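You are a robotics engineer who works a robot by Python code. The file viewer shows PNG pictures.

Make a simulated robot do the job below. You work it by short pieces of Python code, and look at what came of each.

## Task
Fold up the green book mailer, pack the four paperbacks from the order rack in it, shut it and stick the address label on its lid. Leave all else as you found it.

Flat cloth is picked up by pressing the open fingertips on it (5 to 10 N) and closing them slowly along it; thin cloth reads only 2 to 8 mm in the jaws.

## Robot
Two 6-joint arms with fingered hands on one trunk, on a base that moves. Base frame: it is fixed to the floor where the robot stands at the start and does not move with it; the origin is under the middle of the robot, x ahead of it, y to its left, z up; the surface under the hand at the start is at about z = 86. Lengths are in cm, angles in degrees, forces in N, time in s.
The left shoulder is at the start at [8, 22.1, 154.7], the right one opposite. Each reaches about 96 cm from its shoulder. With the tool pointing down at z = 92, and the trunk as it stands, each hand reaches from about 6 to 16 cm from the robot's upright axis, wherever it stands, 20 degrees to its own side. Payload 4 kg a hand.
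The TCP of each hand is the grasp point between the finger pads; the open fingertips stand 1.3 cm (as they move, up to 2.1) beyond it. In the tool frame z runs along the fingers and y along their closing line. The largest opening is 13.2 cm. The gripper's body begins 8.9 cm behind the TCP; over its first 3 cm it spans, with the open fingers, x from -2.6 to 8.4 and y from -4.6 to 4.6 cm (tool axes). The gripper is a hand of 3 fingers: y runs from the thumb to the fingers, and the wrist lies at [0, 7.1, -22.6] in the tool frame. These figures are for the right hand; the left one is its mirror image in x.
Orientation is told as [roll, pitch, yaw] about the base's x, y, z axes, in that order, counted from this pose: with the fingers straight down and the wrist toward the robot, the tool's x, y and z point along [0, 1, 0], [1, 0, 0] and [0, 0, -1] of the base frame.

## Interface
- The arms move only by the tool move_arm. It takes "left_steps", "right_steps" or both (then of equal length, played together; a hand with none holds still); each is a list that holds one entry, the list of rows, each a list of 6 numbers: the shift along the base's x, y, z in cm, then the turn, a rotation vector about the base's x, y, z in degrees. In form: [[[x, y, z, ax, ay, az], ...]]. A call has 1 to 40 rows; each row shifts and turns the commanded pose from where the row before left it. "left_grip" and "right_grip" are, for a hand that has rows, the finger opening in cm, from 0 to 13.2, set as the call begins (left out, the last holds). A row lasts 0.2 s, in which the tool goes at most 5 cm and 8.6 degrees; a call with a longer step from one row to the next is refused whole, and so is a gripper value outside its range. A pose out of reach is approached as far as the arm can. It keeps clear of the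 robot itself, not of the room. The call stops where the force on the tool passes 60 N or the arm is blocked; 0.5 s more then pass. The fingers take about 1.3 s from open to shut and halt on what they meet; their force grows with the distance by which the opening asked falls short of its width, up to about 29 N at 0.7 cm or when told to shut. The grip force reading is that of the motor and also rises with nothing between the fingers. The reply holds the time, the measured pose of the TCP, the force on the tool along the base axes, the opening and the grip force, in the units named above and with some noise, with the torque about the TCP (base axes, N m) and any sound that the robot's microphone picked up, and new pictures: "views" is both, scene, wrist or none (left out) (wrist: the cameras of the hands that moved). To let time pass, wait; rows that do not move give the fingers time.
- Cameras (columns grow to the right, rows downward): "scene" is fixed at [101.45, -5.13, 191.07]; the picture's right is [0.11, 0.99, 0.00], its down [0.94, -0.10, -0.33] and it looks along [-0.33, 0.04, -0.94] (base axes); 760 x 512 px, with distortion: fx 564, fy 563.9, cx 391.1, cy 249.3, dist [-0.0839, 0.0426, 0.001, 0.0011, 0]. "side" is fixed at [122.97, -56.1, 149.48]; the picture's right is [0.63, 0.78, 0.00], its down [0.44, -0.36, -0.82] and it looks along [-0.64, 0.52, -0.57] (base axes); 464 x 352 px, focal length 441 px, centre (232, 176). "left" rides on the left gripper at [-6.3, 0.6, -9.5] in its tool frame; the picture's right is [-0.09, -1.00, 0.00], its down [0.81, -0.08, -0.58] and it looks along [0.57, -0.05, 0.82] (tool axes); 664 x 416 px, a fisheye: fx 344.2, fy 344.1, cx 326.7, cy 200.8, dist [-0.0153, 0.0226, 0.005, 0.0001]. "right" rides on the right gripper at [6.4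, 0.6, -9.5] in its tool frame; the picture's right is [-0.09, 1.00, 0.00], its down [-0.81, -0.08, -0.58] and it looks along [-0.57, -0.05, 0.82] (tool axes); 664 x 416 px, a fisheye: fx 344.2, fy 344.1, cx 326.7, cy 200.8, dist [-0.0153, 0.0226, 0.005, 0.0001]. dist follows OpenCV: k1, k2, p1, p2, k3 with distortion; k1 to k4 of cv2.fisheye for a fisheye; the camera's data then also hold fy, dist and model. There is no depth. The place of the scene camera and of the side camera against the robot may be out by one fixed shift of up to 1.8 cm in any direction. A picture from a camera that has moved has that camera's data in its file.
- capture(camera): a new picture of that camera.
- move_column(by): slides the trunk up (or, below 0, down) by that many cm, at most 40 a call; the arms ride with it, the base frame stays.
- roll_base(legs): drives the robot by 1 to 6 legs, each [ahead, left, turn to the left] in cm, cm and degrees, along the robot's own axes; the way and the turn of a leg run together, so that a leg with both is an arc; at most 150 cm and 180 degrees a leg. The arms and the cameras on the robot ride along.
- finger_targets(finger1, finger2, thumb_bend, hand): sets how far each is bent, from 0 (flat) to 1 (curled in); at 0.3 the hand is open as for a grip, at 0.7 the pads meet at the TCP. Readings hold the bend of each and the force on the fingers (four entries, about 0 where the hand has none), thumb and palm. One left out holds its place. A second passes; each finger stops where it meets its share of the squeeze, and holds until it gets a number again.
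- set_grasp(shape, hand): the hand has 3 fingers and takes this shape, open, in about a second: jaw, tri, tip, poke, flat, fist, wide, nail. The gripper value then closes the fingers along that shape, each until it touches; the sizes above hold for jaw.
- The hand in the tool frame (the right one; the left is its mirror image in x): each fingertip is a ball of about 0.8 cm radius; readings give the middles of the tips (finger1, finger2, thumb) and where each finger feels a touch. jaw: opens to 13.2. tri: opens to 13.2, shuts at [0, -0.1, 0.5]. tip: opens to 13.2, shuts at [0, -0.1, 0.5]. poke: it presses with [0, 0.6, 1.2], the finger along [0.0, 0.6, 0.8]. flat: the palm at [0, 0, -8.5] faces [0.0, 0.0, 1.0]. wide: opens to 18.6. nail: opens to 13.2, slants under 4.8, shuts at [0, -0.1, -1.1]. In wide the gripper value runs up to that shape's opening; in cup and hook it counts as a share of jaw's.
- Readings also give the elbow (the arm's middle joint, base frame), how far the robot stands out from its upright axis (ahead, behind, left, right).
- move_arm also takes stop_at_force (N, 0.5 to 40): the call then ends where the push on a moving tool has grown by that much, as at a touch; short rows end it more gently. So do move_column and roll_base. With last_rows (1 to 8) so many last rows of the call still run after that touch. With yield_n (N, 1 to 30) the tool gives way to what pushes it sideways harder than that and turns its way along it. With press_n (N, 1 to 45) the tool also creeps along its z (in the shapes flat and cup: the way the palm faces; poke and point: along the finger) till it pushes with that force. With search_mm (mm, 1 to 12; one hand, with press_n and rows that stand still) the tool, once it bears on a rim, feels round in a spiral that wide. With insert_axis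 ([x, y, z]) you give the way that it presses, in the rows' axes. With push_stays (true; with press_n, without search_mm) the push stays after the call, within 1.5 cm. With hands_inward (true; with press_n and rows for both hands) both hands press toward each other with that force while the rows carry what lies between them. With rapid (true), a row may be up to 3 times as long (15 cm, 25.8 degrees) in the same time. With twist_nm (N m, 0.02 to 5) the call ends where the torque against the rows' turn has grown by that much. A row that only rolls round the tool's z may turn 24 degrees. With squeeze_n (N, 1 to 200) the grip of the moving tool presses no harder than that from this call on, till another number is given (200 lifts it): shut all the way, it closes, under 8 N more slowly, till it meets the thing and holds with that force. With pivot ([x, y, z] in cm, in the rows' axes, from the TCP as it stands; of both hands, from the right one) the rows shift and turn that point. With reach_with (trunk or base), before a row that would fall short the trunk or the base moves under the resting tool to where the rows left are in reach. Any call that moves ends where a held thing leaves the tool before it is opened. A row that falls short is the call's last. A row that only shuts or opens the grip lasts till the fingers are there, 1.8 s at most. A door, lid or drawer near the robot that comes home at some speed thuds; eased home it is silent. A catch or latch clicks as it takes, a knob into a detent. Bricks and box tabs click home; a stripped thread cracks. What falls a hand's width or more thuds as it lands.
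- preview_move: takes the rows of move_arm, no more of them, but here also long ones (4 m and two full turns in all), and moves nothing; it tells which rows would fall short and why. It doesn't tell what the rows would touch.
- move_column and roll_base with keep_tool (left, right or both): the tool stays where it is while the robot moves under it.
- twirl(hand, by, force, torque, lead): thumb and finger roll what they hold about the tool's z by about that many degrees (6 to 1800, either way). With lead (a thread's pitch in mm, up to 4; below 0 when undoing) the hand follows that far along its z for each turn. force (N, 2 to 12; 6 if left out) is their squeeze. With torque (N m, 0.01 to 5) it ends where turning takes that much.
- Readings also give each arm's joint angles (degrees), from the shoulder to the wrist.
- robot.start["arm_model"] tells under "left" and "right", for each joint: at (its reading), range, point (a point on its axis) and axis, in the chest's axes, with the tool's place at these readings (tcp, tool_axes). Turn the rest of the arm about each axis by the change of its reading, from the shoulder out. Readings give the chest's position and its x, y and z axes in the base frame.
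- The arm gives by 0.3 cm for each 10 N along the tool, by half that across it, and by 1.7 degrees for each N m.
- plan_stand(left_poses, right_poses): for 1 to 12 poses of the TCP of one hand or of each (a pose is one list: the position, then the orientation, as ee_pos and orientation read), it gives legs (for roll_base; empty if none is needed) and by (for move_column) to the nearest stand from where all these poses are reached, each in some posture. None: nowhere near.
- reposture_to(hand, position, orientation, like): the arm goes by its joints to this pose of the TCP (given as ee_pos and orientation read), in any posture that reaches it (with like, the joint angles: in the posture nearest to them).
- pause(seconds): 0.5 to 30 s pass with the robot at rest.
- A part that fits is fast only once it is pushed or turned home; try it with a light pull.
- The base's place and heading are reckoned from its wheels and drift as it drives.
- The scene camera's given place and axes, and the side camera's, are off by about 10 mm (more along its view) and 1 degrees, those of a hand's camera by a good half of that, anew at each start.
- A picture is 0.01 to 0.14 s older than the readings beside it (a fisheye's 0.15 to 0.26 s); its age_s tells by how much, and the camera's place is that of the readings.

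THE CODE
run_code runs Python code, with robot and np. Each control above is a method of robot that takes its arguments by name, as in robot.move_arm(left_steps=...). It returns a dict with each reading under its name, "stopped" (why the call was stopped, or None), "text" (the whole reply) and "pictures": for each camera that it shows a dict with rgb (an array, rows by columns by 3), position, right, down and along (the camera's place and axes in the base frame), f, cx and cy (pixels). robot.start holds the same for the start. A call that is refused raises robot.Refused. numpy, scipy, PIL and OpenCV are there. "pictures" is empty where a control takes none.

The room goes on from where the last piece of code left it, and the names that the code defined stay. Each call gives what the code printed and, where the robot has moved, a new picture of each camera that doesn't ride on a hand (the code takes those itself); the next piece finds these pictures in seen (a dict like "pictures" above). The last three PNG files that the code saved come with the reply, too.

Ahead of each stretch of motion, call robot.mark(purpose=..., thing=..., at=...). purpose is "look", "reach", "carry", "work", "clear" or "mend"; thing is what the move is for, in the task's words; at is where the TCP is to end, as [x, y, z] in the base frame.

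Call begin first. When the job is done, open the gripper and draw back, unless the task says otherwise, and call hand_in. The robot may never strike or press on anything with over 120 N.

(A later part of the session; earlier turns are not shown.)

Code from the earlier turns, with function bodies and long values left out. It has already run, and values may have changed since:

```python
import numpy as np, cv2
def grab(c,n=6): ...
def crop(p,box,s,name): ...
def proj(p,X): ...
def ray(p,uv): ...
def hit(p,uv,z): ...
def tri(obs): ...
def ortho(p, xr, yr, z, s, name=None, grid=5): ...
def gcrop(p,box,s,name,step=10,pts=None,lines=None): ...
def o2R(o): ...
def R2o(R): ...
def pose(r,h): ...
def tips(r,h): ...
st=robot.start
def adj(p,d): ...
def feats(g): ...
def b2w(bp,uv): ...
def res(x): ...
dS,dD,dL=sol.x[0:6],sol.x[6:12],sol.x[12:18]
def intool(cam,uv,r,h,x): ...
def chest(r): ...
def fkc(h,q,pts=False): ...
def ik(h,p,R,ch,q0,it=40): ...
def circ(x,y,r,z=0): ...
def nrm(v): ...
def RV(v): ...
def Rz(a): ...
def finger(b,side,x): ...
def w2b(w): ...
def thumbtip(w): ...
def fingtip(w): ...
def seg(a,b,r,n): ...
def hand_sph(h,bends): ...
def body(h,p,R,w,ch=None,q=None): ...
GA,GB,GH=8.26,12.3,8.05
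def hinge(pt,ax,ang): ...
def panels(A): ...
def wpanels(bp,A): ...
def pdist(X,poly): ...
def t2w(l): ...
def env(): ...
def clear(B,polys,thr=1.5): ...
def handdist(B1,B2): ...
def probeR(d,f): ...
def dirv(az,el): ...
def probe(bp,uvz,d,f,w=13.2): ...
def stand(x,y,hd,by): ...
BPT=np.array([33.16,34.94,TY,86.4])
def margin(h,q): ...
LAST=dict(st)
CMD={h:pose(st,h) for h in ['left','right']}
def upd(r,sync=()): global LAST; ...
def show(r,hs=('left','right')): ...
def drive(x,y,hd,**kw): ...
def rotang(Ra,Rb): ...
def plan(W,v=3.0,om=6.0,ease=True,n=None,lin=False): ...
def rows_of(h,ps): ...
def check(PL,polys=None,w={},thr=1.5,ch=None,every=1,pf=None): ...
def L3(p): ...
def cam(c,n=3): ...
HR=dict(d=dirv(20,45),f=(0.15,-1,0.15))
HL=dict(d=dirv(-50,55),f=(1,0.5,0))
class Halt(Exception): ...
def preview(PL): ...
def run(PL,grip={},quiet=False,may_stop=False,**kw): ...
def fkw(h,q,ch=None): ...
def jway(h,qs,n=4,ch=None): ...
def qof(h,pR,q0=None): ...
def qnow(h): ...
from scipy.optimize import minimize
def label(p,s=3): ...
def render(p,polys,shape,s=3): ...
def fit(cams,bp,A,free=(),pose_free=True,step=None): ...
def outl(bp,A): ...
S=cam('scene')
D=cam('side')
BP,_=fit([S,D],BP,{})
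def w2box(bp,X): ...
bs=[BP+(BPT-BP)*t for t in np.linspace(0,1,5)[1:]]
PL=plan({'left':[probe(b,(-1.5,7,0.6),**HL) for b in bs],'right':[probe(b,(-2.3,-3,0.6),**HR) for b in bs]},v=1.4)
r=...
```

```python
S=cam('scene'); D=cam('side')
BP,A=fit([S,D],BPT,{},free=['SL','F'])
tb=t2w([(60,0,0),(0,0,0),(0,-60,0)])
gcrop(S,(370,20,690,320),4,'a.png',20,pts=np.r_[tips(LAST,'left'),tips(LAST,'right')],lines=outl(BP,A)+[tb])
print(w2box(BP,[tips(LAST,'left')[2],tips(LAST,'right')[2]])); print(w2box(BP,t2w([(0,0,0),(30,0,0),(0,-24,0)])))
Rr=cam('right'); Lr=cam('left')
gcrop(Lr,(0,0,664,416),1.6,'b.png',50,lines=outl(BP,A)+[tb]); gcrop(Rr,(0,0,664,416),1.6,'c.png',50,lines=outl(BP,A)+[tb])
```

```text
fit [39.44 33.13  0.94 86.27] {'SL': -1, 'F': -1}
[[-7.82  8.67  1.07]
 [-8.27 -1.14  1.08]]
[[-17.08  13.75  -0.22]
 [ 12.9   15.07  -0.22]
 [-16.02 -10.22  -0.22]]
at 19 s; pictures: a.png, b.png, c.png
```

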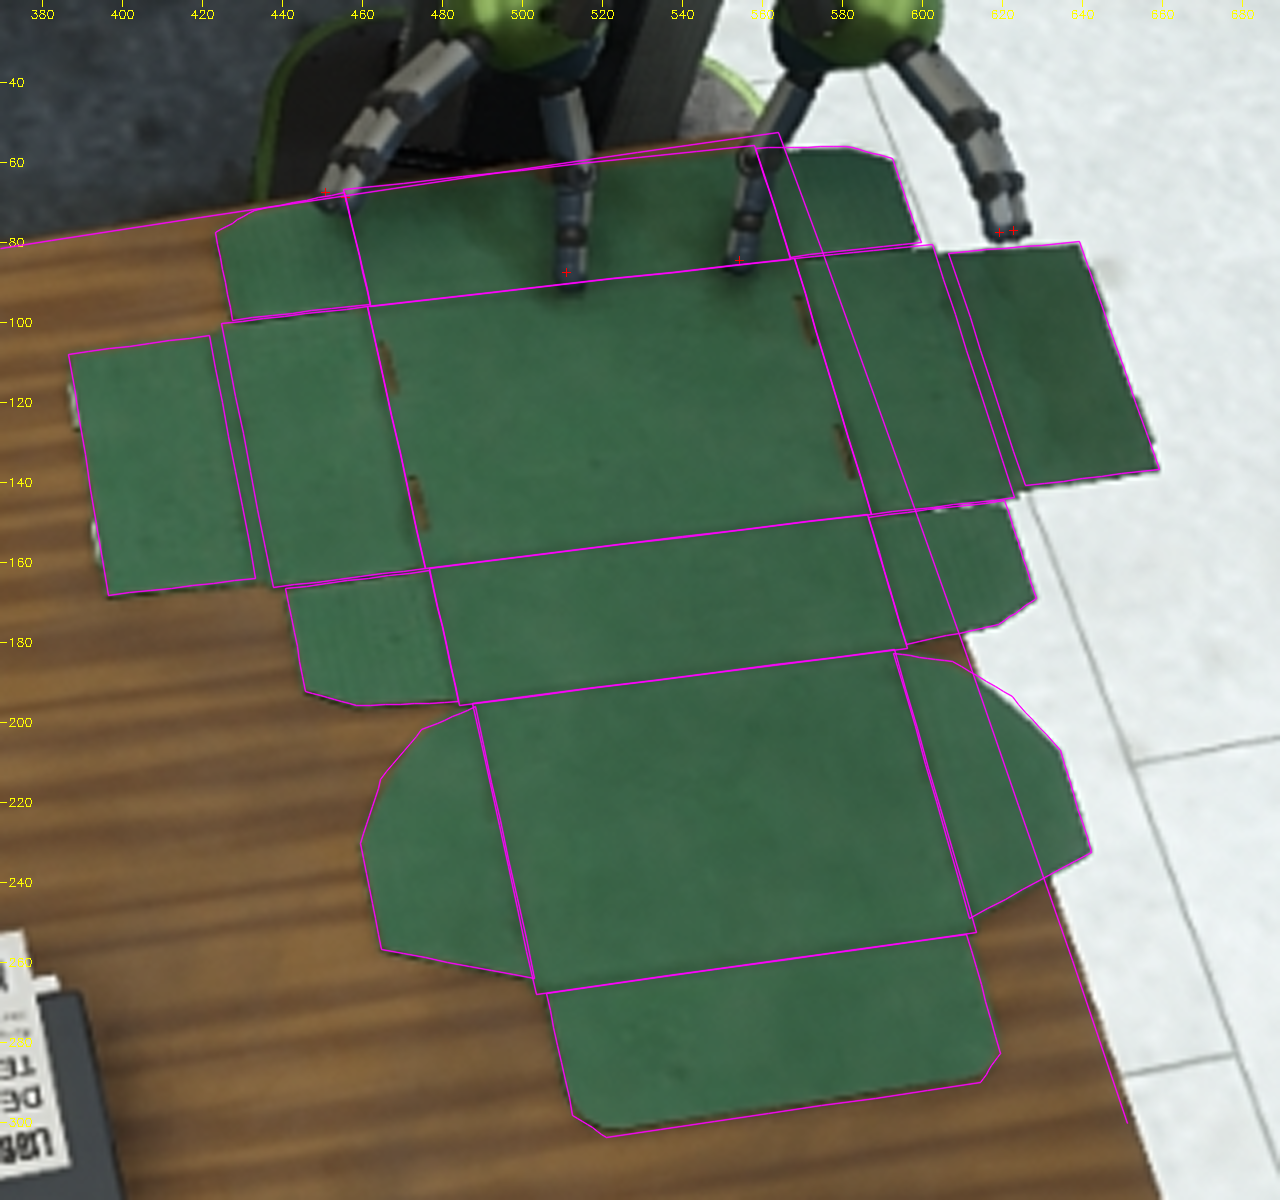

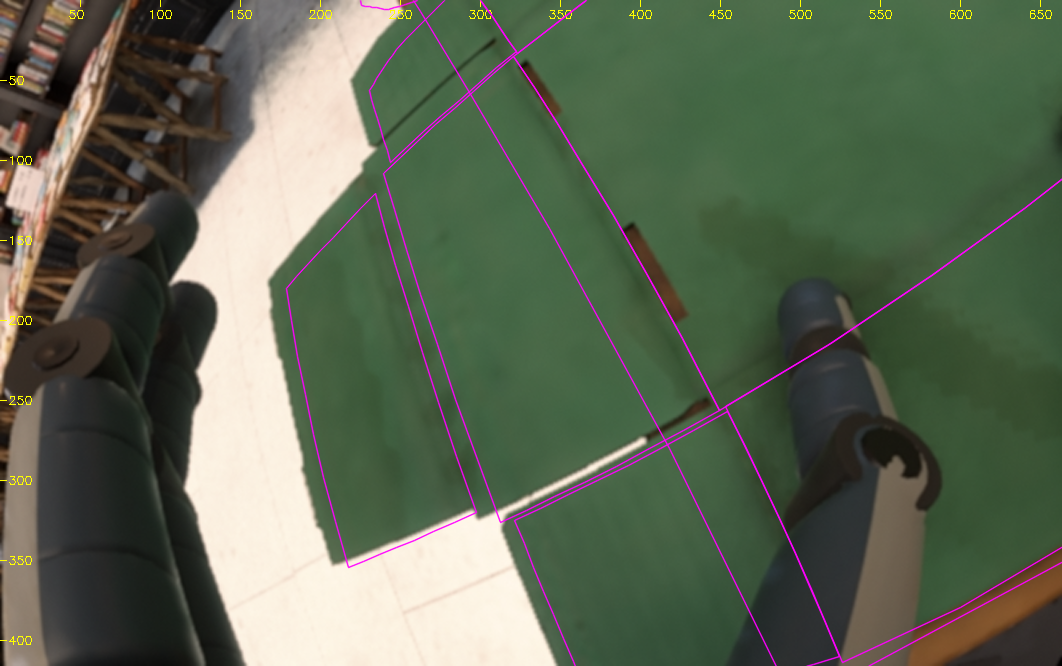

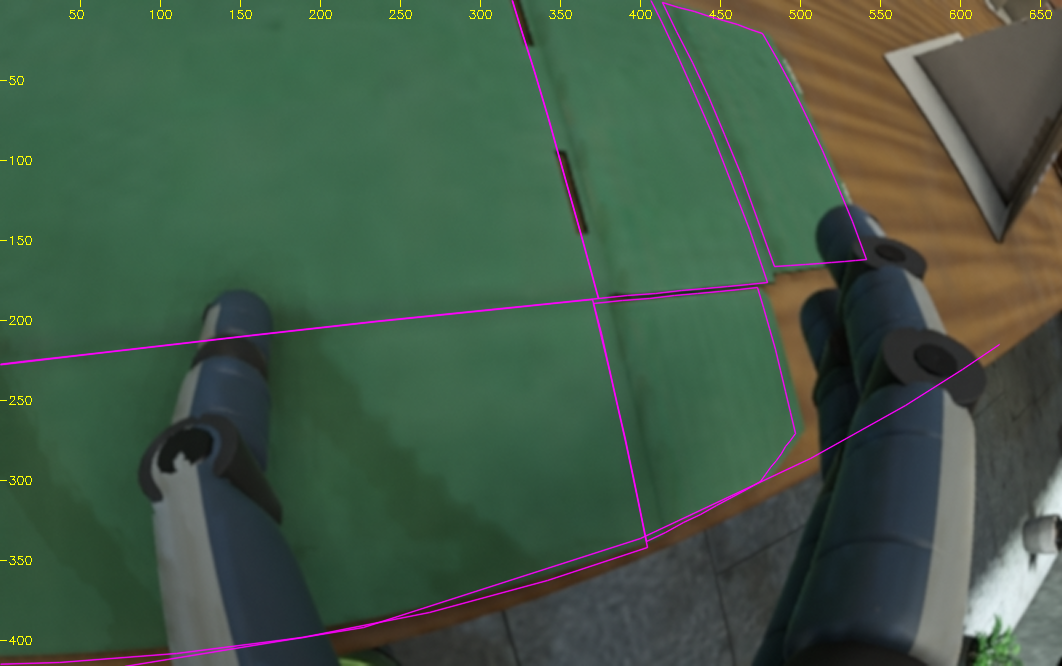

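```python
A={}
CMD['left']=probe(BPT,(-1.5,7,0.7),**HL); CMD['right']=probe(BPT,(-2.3,-3,0.75),**HR)
for h in CMD: print(h,CMD[h][0]-pose(LAST,h)[0])
def up(pR,dz): return (pR[0]+[0,0,dz],pR[1])
PL=plan({'left':[up(CMD['left'],1.2),probe(BP,(-3.5,8,2.8),**HL),probe(BP,(0.3,7,2.0),**HL),probe(BP,(0.5,7,0.85),**HL)],
         'right':[up(CMD['right'],1.2),probe(BP,(-4,-2,2.8),**HR),probe(BP,(-0.2,-3,2.0),**HR),probe(BP,(0,-3,0.85),**HR)]},v=[1,2,2,0.7])
check(PL,thr=-0.5)
robot.mark(purpose='mend',thing='green book mailer',at=L3(PL['right'][-1][0]))
r=run(PL); print(w2box(BP,[tips(r,'left')[2],tips(r,'right')[2]]))
bs=[BP,BP]+[BP+(BPT-BP)*t for t in np.linspace(0,1,13)[1:]]+[BPT]
PL={'left':[probe(b,(0.5,7,0.85),**HL) for b in bs],'right':[probe(b,(0,-3,0.85),**HR) for b in bs]}
robot.mark(purpose='carry',thing='green book mailer',at=L3(PL['right'][-1][0]))
r=run(PL,press_n=9,insert_axis=[0,0,-1])
S=cam('scene'); D=cam('side'); BP,_=fit([S,D],BPT,{})
print(w2box(BP,[tips(LAST,'left')[2],tips(LAST,'right')[2]])); print(w2box(BP,t2w([(0,0,0),(30,0,0),(0,-24,0)])))
```

```text
left [-0.21  0.1  -0.24]
right [-0.03 -0.04 -0.25]
rows 10 min joint margin 27 end q {'left': array([-16.,  -5.,   0., 107.,  11., -69.,  61.]), 'right': array([-17.,  -4.,   0., 102.,  18., -57.,  68.])}
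  off left [ 0.08 -0.05  0.32] 0.3
t 21.0 stopped: None base [-16.68, 49.26, -16.0] chestz 142.74
  left [42.59, 45.17, 92.24] [-45.4, -37.3, 59.0] F [-0.2, 0.5, 3.6] w 13.19 gf 0.1 [0.1, 0.1, 0.1, 0.0, 3.5, 0.1] q [-15.9, -5.3, 0.0, 108.5, 10.9, -69.6, 60.8]
  right [37.91, 23.72, 90.74] [52.0, -25.2, -100.7] F [-1.4, -0.2, 4.8] w 13.13 gf 0.1 [0.1, 0.0, 0.0, 0.0, 5.1, 0.0] q [-17.3, -4.8, 0.0, 103.4, 17.3, -56.1, 68.2]
  > left joints allow a turn about the tool's z of: [260.0, -70.0]
  > right joints allow a turn about the tool's z of: [50.0, -280.0]
[[ 0.59  6.91  1.27]
 [-0.04 -2.96  1.14]]
  off left [ 0.23 -0.16  0.29] 1.3
  off right [ 0.13 -0.05  0.06] 1.4
t 24.7 stopped: None base [-16.68, 49.26, -16.0] chestz 142.72
  left [35.93, 47.0, 92.21] [-46.6, -36.9, 62.2] F [2.5, -1.0, 8.8] w 13.0 gf 0.1 [0.1, 0.0, 0.1, 0.0, 8.9, 0.0] q [-21.2, -15.5, 0.0, 117.3, 6.5, -66.1, 68.9]
  right [32.19, 25.39, 90.67] [52.5, -24.4, -98.6] F [3.4, -0.5, 7.8] w 13.12 gf 0.1 [0.1, 0.0, 0.0, 0.1, 8.3, 0.1] q [-19.2, -13.8, 0.0, 111.4, 18.4, -54.7, 67.4]
  > left joints allow a turn about the tool's z of: [270.0, -60.0]
  > right joints allow a turn about the tool's z of: [50.0, -280.0]
fit [39.04 33.19  0.96 86.27] {}
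[[-5.51  8.58  1.19]
 [-5.49 -1.05  1.04]]
[[-16.68  13.69  -0.22]
 [ 13.3   15.    -0.22]
 [-15.63 -10.29  -0.22]]
at 25 s; pictures: scene, side
```

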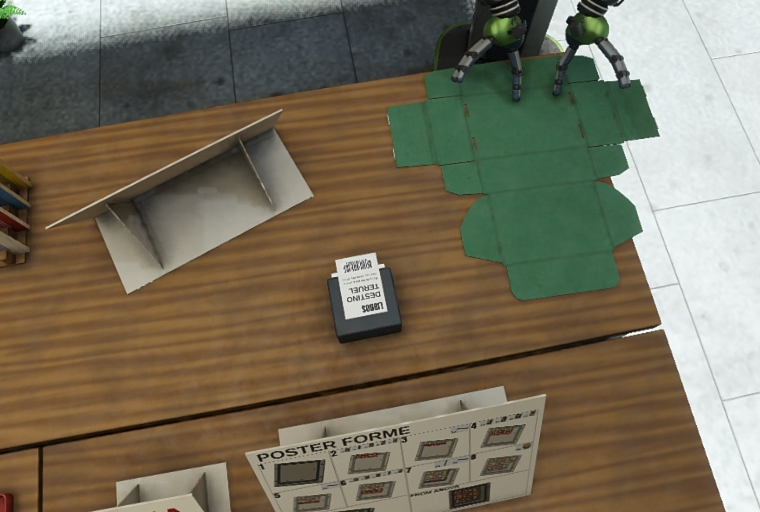

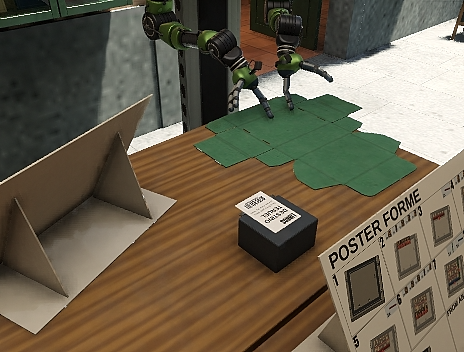

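```python
def probeb(bp,uvz,d,f,b):
    R=Rz(bp[2])@probeR(d,f); return b2w(bp,uvz)[0]-R@finger(b,-1,0)[-1],R
def cdir(R,b):
    P=finger(b,-1,0); ax=nrm(P[3]-P[2]); do=np.array([0,-ax[2],ax[1]]); g=R.T@[0,0,-1]; return np.round([g@ax,g@do,g[0]],2)
BPT2=np.array([34.3,35.2,BP[2],86.27])
for el,f in [(45,(0.15,-1,0.15)),(50,(0,-1,0)),(50,(0,-1,-0.15)),(50,(-0.1,-1,-0.25))]:
    p,R=probeb(BPT2,(-2,-3,0.8),dirv(20,el),f,0.0); q=qof('right',(p,R))
    B=body('right',p,R,[0.3,0.3,0],chest(LAST),q)
    print(el,f,cdir(R,0),np.round(q),[clear(B,wpanels(BPT2,{'B':b}),2.0) for b in (110,120,130)])
print(w2box(BPT2,t2w([(0,0,0),(30,0,0),(0,-24,0)])))
```

```text
45 (0.15, -1, 0.15) [ 0.68 -0.19 -0.71] [-11. -12.   0. 110.  22. -58.  61.] [['base:thd:-0.0'], ['base:thd:-0.0', 'lid:cam:1.9'], ['base:thd:-0.0', 'lid:cam:-1.6', 'tuck:cam:2.0', 'dR:cam:0.2']]
50 (0, -1, 0) [ 0.7  -0.35 -0.62] [-13. -10.   0. 110.  18. -64.  79.] [['base:thd:-0.0'], ['base:thd:-0.0', 'lid:cam:1.5', 'dR:cam:1.6'], ['base:thd:-0.0', 'lid:cam:-1.8', 'tuck:wrist:1.9', 'dR:cam:-1.0']]
50 (0, -1, -0.15) [ 0.69 -0.4  -0.6 ] [-13. -10.   0. 110.  18. -64.  84.] [['base:thd:-0.0'], ['base:thd:-0.0', 'lid:cam:1.9', 'dR:cam:1.9'], ['base:thd:-0.0', 'lid:cam:-1.4', 'dR:cam:-1.3']]
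50 (-0.1, -1, -0.25) [ 0.67 -0.48 -0.56] [-13. -11.   0. 110.  18. -64.  92.] [['base:thd:-0.0', 'eFR:f2d:1.7', 'SR:f2d:1.9'], ['base:thd:-0.0', 'eFR:f2d:1.7', 'SR:f2d:1.9'], ['base:thd:-0.0', 'lid:cam:-0.5', 'eFR:f2d:1.7', 'dR:cam:-0.6', 'SR:f2d:1.9']]
[[-11.97  11.6   -0.22]
 [ 18.    12.91  -0.22]
 [-10.92 -12.38  -0.22]]
at 25 s; pictures: none, as the robot has not moved
```

```python
HR=dict(d=dirv(20,48),f=(0,-1,-0.05),b=0.0)
HB=dict(d=dirv(-70,5),f=(1,0,0))
for h in CMD: CMD[h]=up(pose(LAST,h),-0.45)
pr2=probeb(BP,(-1.5,-3,2.4),**HR)
PL=plan({'left':[up(CMD['left'],2),probe(BP,(4,14,6),dirv(-58,35),(1,0.3,0)),probe(BPT2,(22,21,4),dirv(-70,10),(1,0,0))],
         'right':[up(CMD['right'],2),up(pr2,0.6),pr2]},v=[1.5,3.2,3.2],om=7)
check(PL,wpanels(BP,{}),thr=0.8)
robot.mark(purpose='mend',thing='green book mailer',at=L3(probeb(BPT2,(-1.5,-3,0.8),**HR)[0]))
r=run(PL)
r=upd(robot.finger_targets(thumb_bend=0.0,hand='right')); print(r['right_fingertips'],r['right_bend'],w2box(BP,tips(r,'right')))
for h in CMD: CMD[h]=pose(r,h)
```

```text
0  left ['table:thd:0.8', 'base:thd:0.6'] right ['table:thd:0.7', 'base:thd:0.5']
10  right ['base:thd:0.8']
11  right ['base:thd:0.7']
12  right ['base:thd:0.7']
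rows 13 min joint margin 28 end q {'left': array([ 30.,  20.,   0.,  53.,  82., -81., -20.]), 'right': array([-10.,  -3.,   0., 105.,  20., -65.,  77.])}
  off left [-0.04  0.05  0.06] 1.1
  off right [-0.25  0.24  0.09] 1.1
t 28.0 stopped: None base [-16.68, 49.26, -16.0] chestz 142.83
  left [59.21, 63.23, 91.56] [-83.8, -10.0, 59.9] F [-0.2, -0.4, -0.2] w 13.17 gf 0.0 [0.0, 0.0, 0.0, 0.0, 0.0, 0.0] q [30.8, 17.7, 0.0, 56.7, 80.7, -81.4, -18.2]
  right [35.48, 18.81, 90.65] [42.2, -19.9, -107.6] F [-0.3, 0.7, -0.7] w 13.19 gf 0.1 [0.0, 0.0, 0.0, 0.1, 0.1, 0.0] q [-10.5, -3.7, 0.0, 106.4, 18.9, -65.7, 77.9]
  > left joints allow a turn about the tool's z of: [140.0, -120.0]
  > right joints allow a turn about the tool's z of: [60.0, -270.0]
[[1.2, 7.41, 0.54], [-1.27, 7.42, 0.46], [0.01, -10.42, -1.49]] [0.3, 0.3, 0.02] [[ -4.76 -21.2    7.26]
 [ -6.72 -21.13   5.76]
 [ -1.47  -4.37   1.86]]
at 29 s; pictures: scene, side
```

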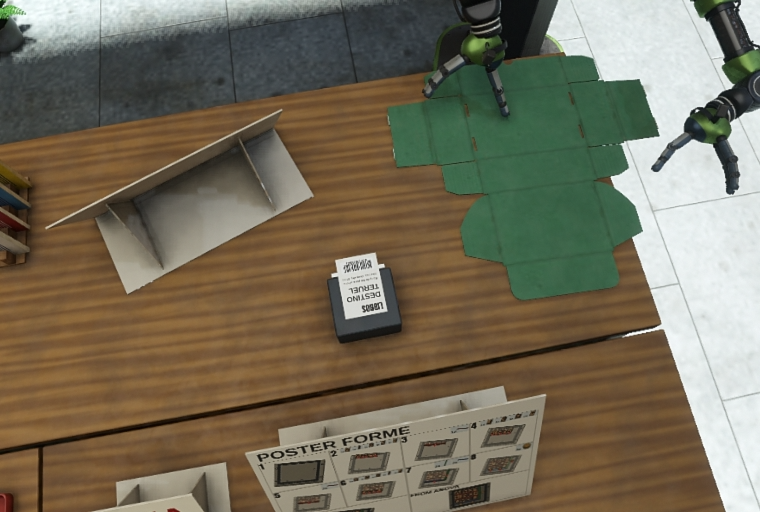

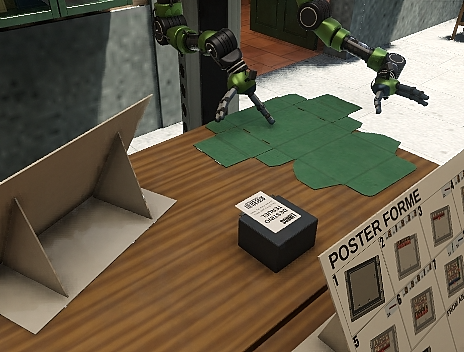

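```python
TH0=np.array([0,-10.42,-1.49])
def probet(bp,uvz,d,f,t):
    R=Rz(bp[2])@probeR(d,f); return b2w(bp,uvz)[0]-R@np.array(t),R
HR=dict(d=dirv(20,48),f=(0,-1,-0.05),t=TH0)
PL={'right':[probet(BP,(-1.5,-3.8,1.4),**HR),probet(BP,(-1.5,-3.5,0.8),**HR),probet(BP,(-1.5,-3.5,0.65),**HR),probet(BP,(-1.5,-3.5,0.65),**HR)]+[probet(BP+(BPT2-BP)*t,(-1.5,-3.5,0.65),**HR) for t in [0.05,0.15,0.3,0.45,0.6,0.75,0.88,0.96,1]]}
robot.mark(purpose='carry',thing='green book mailer',at=L3(PL['right'][-1][0]))
r=run(PL)
S=cam('scene'); D=cam('side'); BP,_=fit([S,D],BPT2,{})
print(w2box(BP,tips(LAST,'right')[2])); print(w2box(BP,t2w([(0,0,0),(30,0,0),(0,-24,0)])))
```

```text
t 32.1 stopped: None base [-16.68, 49.26, -16.0] chestz 142.84
  right [30.8, 21.62, 89.35] [42.3, -18.6, -107.6] F [0.0, 2.3, 3.9] w 16.47 gf 2.3 [0.0, 0.1, 0.0, 0.1, 3.5, 0.1] q [-14.2, -11.5, 0.0, 111.6, 18.0, -61.6, 80.9]
  > right joints allow a turn about the tool's z of: [50.0, -280.0]
fit [38.99 33.27  0.75 86.27] {}
[[-6.06 -1.52  0.81]]
[[-16.67  13.55  -0.22]
 [ 13.3   14.97  -0.22]
 [-15.54 -10.42  -0.22]]
at 32 s; pictures: scene, side
```

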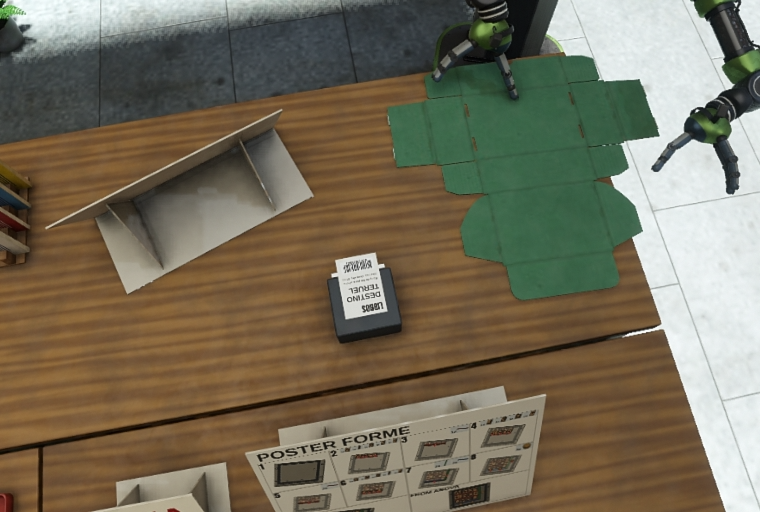

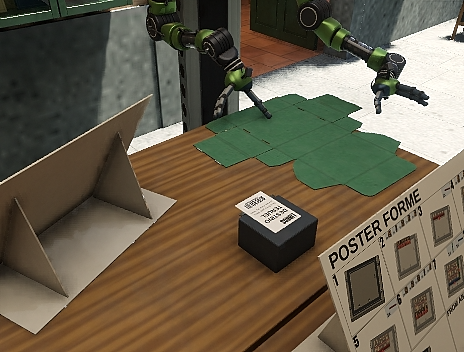

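```python
def arcB(th,r,v,off=1.0):
    t=np.radians(th); return (GA+r*np.cos(t)+off*np.sin(t),v,r*np.sin(t)-off*np.cos(t))
ph=probet(BP,(-1.5,-3,0.45),**HR)
ths=[12,30,50,70,90,105]; azs=[-70,-72,-77,-83,-88,-92]
Wl=[probe(BP,(23,21.5,0.5),dirv(-68,5),(1,0,0)),probe(BP,(23.3,20.5,-1.8),dirv(-68,2),(1,0,0)),probe(BP,(23.5,17.1,-1.8),dirv(-68,0),(1,0,0)),probe(BP,(23.3,16.9,1.2),dirv(-68,0),(1,0,0))]
Wl+=[probe(BP,arcB(t,r,v),dirv(a,e),(1,0,0)) for t,a,r,v,e in zip(ths,azs,[14.3,13.5,13,13,13,13],[14.5,12.5,12,12,12,12],[0,0,2,5,8,10])]
q=LAST['left_joint angles']
for W_,t in zip(Wl,[0,0,0,0]+ths):
    q,e=ik('left',*W_,chest(LAST),q); print(t,np.round(q),round(e,2),clear(body('left',*W_,13.2,chest(LAST),q),{**env(),**wpanels(BP,{'B':t})},1.0))
```

```text
0 [ 27.  41.   0.   6.  94. -78. -45.] 3.27 []
0 [ 26.  39.   0.   6.  98. -78. -46.] 5.76 []
0 [ 22.  38.   0.   6. 103. -77. -46.] 6.27 ['apronL:thd:0.9', 'dL:thm:0.9']
0 [ 22.  40.   0.   7. 102. -77. -45.] 4.11 ['dL:thm:0.3']
12 [ 20.  40.   0.   6. 102. -77. -45.] 3.49 ['dL:thm:-0.4']
30 [  18.  124.    0.    2.   57.  -72. -172.] 94.29 ['lid:thd:0.7', 'dL:thm:-0.9']
50 [  19.  124.    0.    2.   57.  -85. -172.] 91.2 ['lid:thd:0.4', 'dL:thm:-0.9']
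70 [  18.  124.    0.    2.   60.  -99. -172.] 90.03 ['lid:thd:0.4', 'dL:thm:-0.8']
90 [  17.  124.    0.    2.   71. -111. -172.] 90.69 ['lid:thd:0.4', 'dL:thm:-0.9']
105 [  17.  124.    0.    2.   88. -115. -172.] 92.98 ['lid:thd:0.4', 'dL:thm:-0.9']
at 32 s; pictures: none, as the robot has not moved
```

```python
keys={'hold':('right',ph),'hold2':('right',probet(BP,(0,-4,0.8),dirv(60,60),(0,-1,0),TH0)),'B0':('left',Wl[2]),'B1':('left',Wl[-1]),
'F0':('left',probe(BP,(-15,14.8,-1.6),dirv(-50,0),(1,1,1))),'F1':('left',probe(BP,(-6,9,5),dirv(-45,20),(0,0,1))),
'S0':('left',probe(BP,(0,24,-1.5),dirv(-70,0),(0,0,-1))),'S1':('left',probe(BP,(0,8,3),dirv(-90,50),(0,0,-1)))}
for sx,sy,by in [(-12,47.5,-12),(-12,47.5,-16),(-12,47.5,-20),(-11,50,-16),(-9,49,-16)]:
    ch=stand(sx,sy,-16,by); print(sx,sy,by)
    for k,(h,(p,R)) in keys.items():
        q,e=ik(h,p,R,ch,[0,10,0,80,30,-60,0],60); print('   ',k,np.round(q),round(e,1),end=';' )
    print()
```

```text
-12 47.5 -12
    hold [-15. -11.   0. 111.  17. -61.  82.] 0.0;    hold2 [ -7.   8.   0.  96.  28. -93.  80.] 0.0;    B0 [ 25.  35.   0.   8. 101. -80. -47.] 3.8;    B1 [  24.    3.    0.   90.   80. -100.    2.] 0.0;    F0 [ 10. -35.   0.  79. 127. -60. -92.] 0.0;    F1 [-10. -35.   0. 110.  71. -18. -76.] 0.0;    S0 [ 46.  -3.   0.  70.  87. -99.  67.] 0.0;    S1 [ -0.   1.   0. 106.  38. -93. 114.] 0.0;
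-12 47.5 -16
    hold [-15. -10.   0. 117.  16. -67.  84.] 0.0;    hold2 [ -7.  10.   0. 101.  29. -98.  84.] 0.0;    B0 [ 25.  34.   0.  15.  99. -80. -42.] 0.0;    B1 [  24.    3.    0.   97.   82. -101.    9.] 0.0;    F0 [ 10. -40.   0.  90. 124. -56. -86.] 0.0;    F1 [-10. -37.   0. 118.  56. -20. -60.] 0.0;    S0 [ 46.  -6.   0.  81.  88. -99.  74.] 0.0;    S1 [ -0.   3.   0. 111.  39. -98. 118.] 0.0;
-12 47.5 -20
    hold [-15.  -9.   0. 122.  15. -74.  86.] 0.0;    hold2 [  -7.   11.    0.  105.   29. -104.   87.] 0.0;    B0 [ 25.  22.   0.  45.  95. -78. -24.] 0.0;    B1 [  24.    4.    0.  102.   83. -102.   16.] 0.0;    F0 [ 10. -45.   0. 100. 121. -53. -81.] 0.0;    F1 [-10. -39.   0. 125.  44. -24. -48.] 0.0;    S0 [ 46.  -8.   0.  90.  89. -99.  81.] 0.0;    S1 [  -0.    5.    0.  116.   40. -103.  123.] 0.0;
-11 50 -16
    hold [-10. -12.   0. 118.  19. -68.  79.] 0.0;    hold2 [  -3.    9.    0.  102.   29. -100.   81.] 0.0;    B0 [ 22.  26.   0.  30.  99. -77. -35.] 0.0;    B1 [ 20.   2.   0.  99.  81. -97.  10.] 0.0;    F0 [ -43.  -39.    0.   85.  164.  -45. -134.] 14.2;    F1 [-21. -36.   0. 117.  30. -13. -31.] 0.0;    S0 [ 43.  -9.   0.  84.  89. -96.  74.] 0.0;    S1 [ -4.   3.   0. 112.  37. -96. 121.] 0.0;
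-9 49 -16
    hold [-12. -15.   0. 121.  18. -67.  81.] 0.0;    hold2 [  -4.    6.    0.  106.   29. -100.   82.] 0.0;    B0 [ 24.  20.   0.  40.  97. -77. -31.] 0.0;    B1 [ 22.  -1.   0. 102.  81. -99.  10.] 0.0;    F0 [ -36.  -42.    0.   87.  164.  -45. -127.] 9.6;    F1 [-23. -40.   0. 119.  27. -10. -28.] 0.0;    S0 [ 46. -11.   0.  85.  88. -99.  74.] 0.0;    S1 [ -4.  -1.   0. 115.  38. -97. 121.] 0.0;
at 32 s; pictures: none, as the robot has not moved
```

```python
robot.mark(purpose='reach',thing='green book mailer',at=L3(Wl[2][0]))
r=run({'right':[up(CMD['right'],0.9)]},quiet=True)
r=drive(-11.9,47.5,-16)
print(w2box(BP,tips(r,'left')),w2box(BP,tips(r,'right')[2]))
t=w2box(BP,tips(r,'left'))[2]; assert t[1]>20.2
r=upd(robot.move_column(by=-6.2,keep_tool='right'),('left','right')); show(r)
S=cam('scene'); D=cam('side'); BP,_=fit([S,D],BP,{})
print(w2box(BP,tips(r,'left')),w2box(BP,tips(r,'right')[2]))
tb=t2w([(60,0,0),(0,0,0),(0,-60,0)])
gcrop(S,(400,20,760,280),3.8,'a.png',20,pts=np.r_[tips(LAST,'left'),tips(LAST,'right')],lines=outl(BP,{}))
Lr=cam('left'); gcrop(Lr,(0,0,664,416),1.8,'b.png',50,lines=outl(BP,{})+[tb],pts=tips(LAST,'left'))
```

```text
t 34.9 stopped: None base [-11.57, 47.7, -16.4] chestz 142.66
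  left [63.71, 61.73, 91.52] [-83.8, -10.0, 59.9] F [0.1, -0.2, 0.0] w 13.17 gf 0.0 [0.0, 0.1, 0.0, 0.0, 0.1, 0.0] q [30.8, 17.7, 0.0, 56.7, 80.7, -81.3, -18.2]
  right [35.57, 19.87, 90.15] [42.3, -19.0, -107.6] F [-0.5, -0.4, 0.0] w 16.41 gf 0.1 [0.0, 0.1, 0.0, 0.1, 0.0, 0.0] q [-14.3, -11.5, 0.0, 112.9, 17.5, -63.0, 81.4]
[[29.27 33.96  7.64]
 [29.22 34.34  5.37]
 [21.69 21.56  3.91]] [[-1.36 -3.34  1.55]]
t 36.6 stopped: None base [-11.56, 47.7, -16.4] chestz 136.78
  left [63.84, 61.64, 85.31] [-83.8, -10.0, 59.9] F [0.6, -0.5, 0.3] w 13.17 gf 0.1 [0.0, 0.0, 0.1, 0.1, 0.0, 0.0] q [30.9, 17.9, 0.0, 56.0, 80.8, -81.3, -18.7]
  right [35.62, 19.85, 90.16] [42.3, -18.9, -107.7] F [-0.5, 0.2, 0.3] w 16.41 gf 0.1 [0.0, 0.1, 0.0, 0.0, 0.1, 0.0] q [-14.2, -9.9, 0.0, 121.6, 16.3, -72.9, 84.6]
fit [38.99 33.27  0.75 86.27] {}
[[29.4  33.87  1.43]
 [29.35 34.25 -0.84]
 [21.82 21.47 -2.3 ]] [[-1.29 -3.36  1.58]]
at 37 s; pictures: scene, side, a.png, b.png
```

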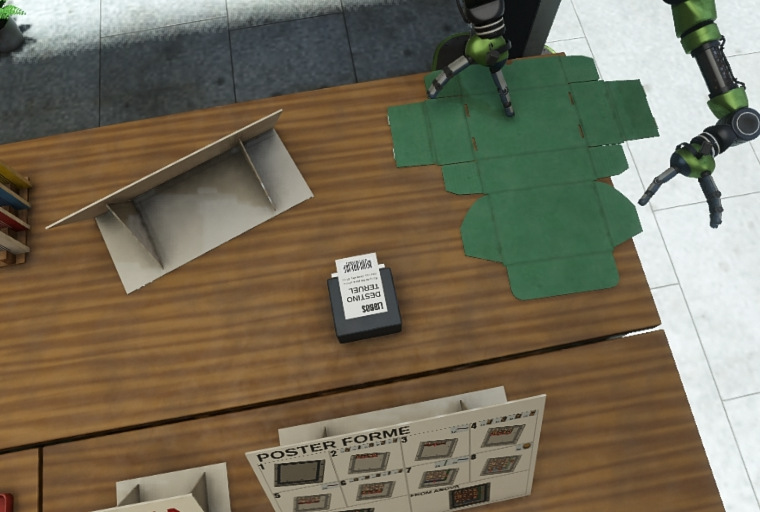

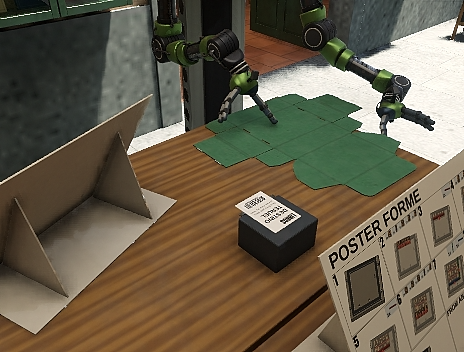

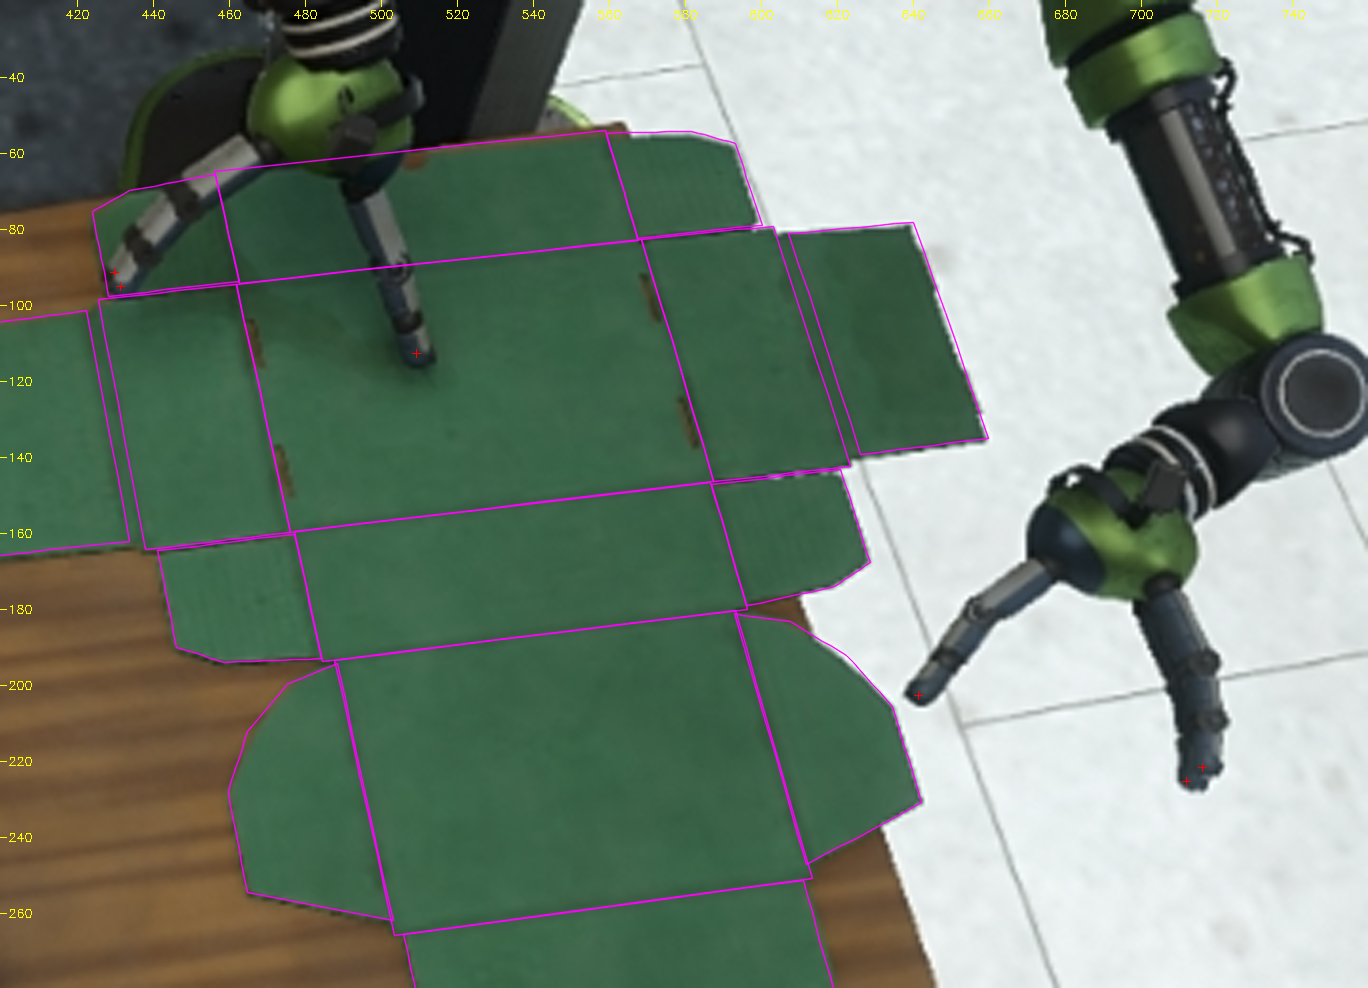

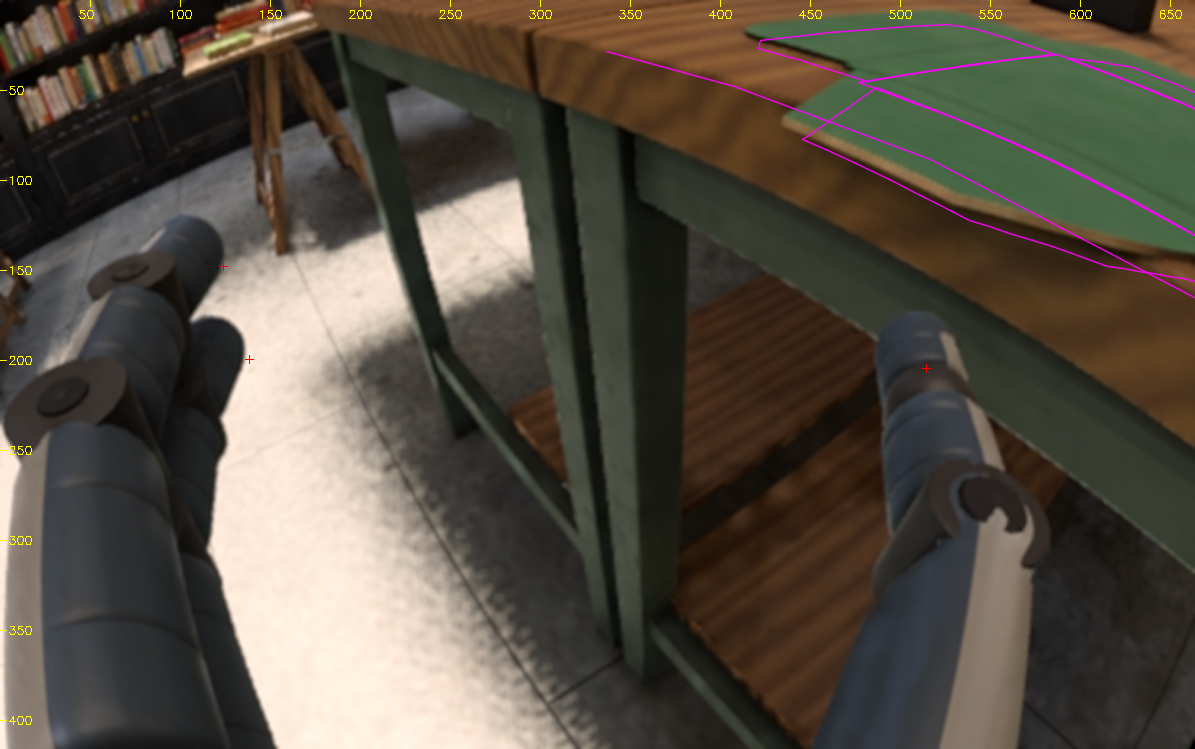

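```python
pL0,RL0=pose(st,'left')
dLt=np.r_[RL0.T@dL[:3],RL0.T@dL[3:]]; dRt=np.zeros(6)
def cam(c,n=3):
    p=grab(c,n)
    if c=='scene': return adj(p,dS)
    if c=='side': return adj(p,dD)
    R=pose(LAST,c)[1]; d=dLt if c=='left' else dRt
    q=adj(p,np.r_[R@d[:3],R@d[3:]]); q['raw']=p; q['pose']=pose(LAST,c); q['tips']=tips(LAST,c); return q
WR=[0.3,0.3,0.1]
ph=probet(BP,(-1.4,-3.3,0.35),**HR)
W1=[probe(BP,(23.5,17.0,-1.9),dirv(-68,0),(1,0,0)),probe(BP,(23.3,16.9,1.3),dirv(-68,0),(1,0,0))]+Wl[4:7]
PL=plan({'left':W1,'right':[ph]*5},v=[1.5,1.0,1.2,1.6,1.6])
check(PL,w={'right':tuple(WR)},thr=0.5)
robot.mark(purpose='work',thing='green book mailer',at=L3(PL['left'][-1][0]))
r=run(PL)
S=cam('scene'); D=cam('side'); Lr=cam('left')
b,A=fit([S,D],BP,{'B':50},free=['B','lid','dL'])
gcrop(S,(400,20,720,280),3.8,'a.png',20,lines=outl(b,A)); gcrop(D,(180,20,430,200),5,'b.png',20,lines=outl(b,A)); gcrop(Lr,(0,0,664,416),1.6,'c.png',50,lines=outl(b,A))
```

```text
1  right ['table:thd:0.3']
2  right ['table:thd:-0.1']
3  right ['table:thd:-0.3']
4  right ['table:thd:-0.3']
5  right ['table:thd:-0.3']
6  right ['table:thd:-0.3']
7  right ['table:thd:-0.3']
8  right ['table:thd:-0.3']
9  right ['table:thd:-0.3']
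10  right ['table:thd:-0.3']
11  right ['table:thd:-0.3']
12  right ['table:thd:-0.3']
13  right ['table:thd:-0.3']
14  right ['table:thd:-0.3']
15  right ['table:thd:-0.3']
16  right ['table:thd:-0.3']
rows 17 min joint margin 27 end q {'left': array([ 21.,  10.,   0.,  79.,  88., -82.,  -1.]), 'right': array([-14., -10.,   0., 119.,  16., -70.,  84.])}
  off right [-0.13  0.17  0.47] 1.7
t 40.7 stopped: None base [-11.56, 47.7, -16.3] chestz 136.53
  left [60.42, 51.77, 95.84] [-88.9, -2.1, 53.3] F [1.8, 1.4, -2.8] w 13.17 gf 0.1 [0.0, 0.1, 0.0, 0.0, 2.9, 0.0] q [21.4, 9.8, 0.0, 80.6, 87.8, -82.0, -0.4]
  right [35.28, 20.1, 89.42] [42.6, -17.2, -108.0] F [-2.1, 1.2, 9.4] w 16.39 gf 4.4 [0.0, 0.0, 0.1, 0.0, 9.5, 0.1] q [-14.0, -10.7, 0.0, 121.1, 17.7, -70.8, 84.5]
  > left joints allow a turn about the tool's z of: [170.0, -110.0]
  > right joints allow a turn about the tool's z of: [60.0, -80.0]
fit [39.15 32.    0.43 86.27] {'B': 47, 'lid': 4, 'dL': 30}
at 41 s; pictures: scene, side, a.png, b.png, c.png
```

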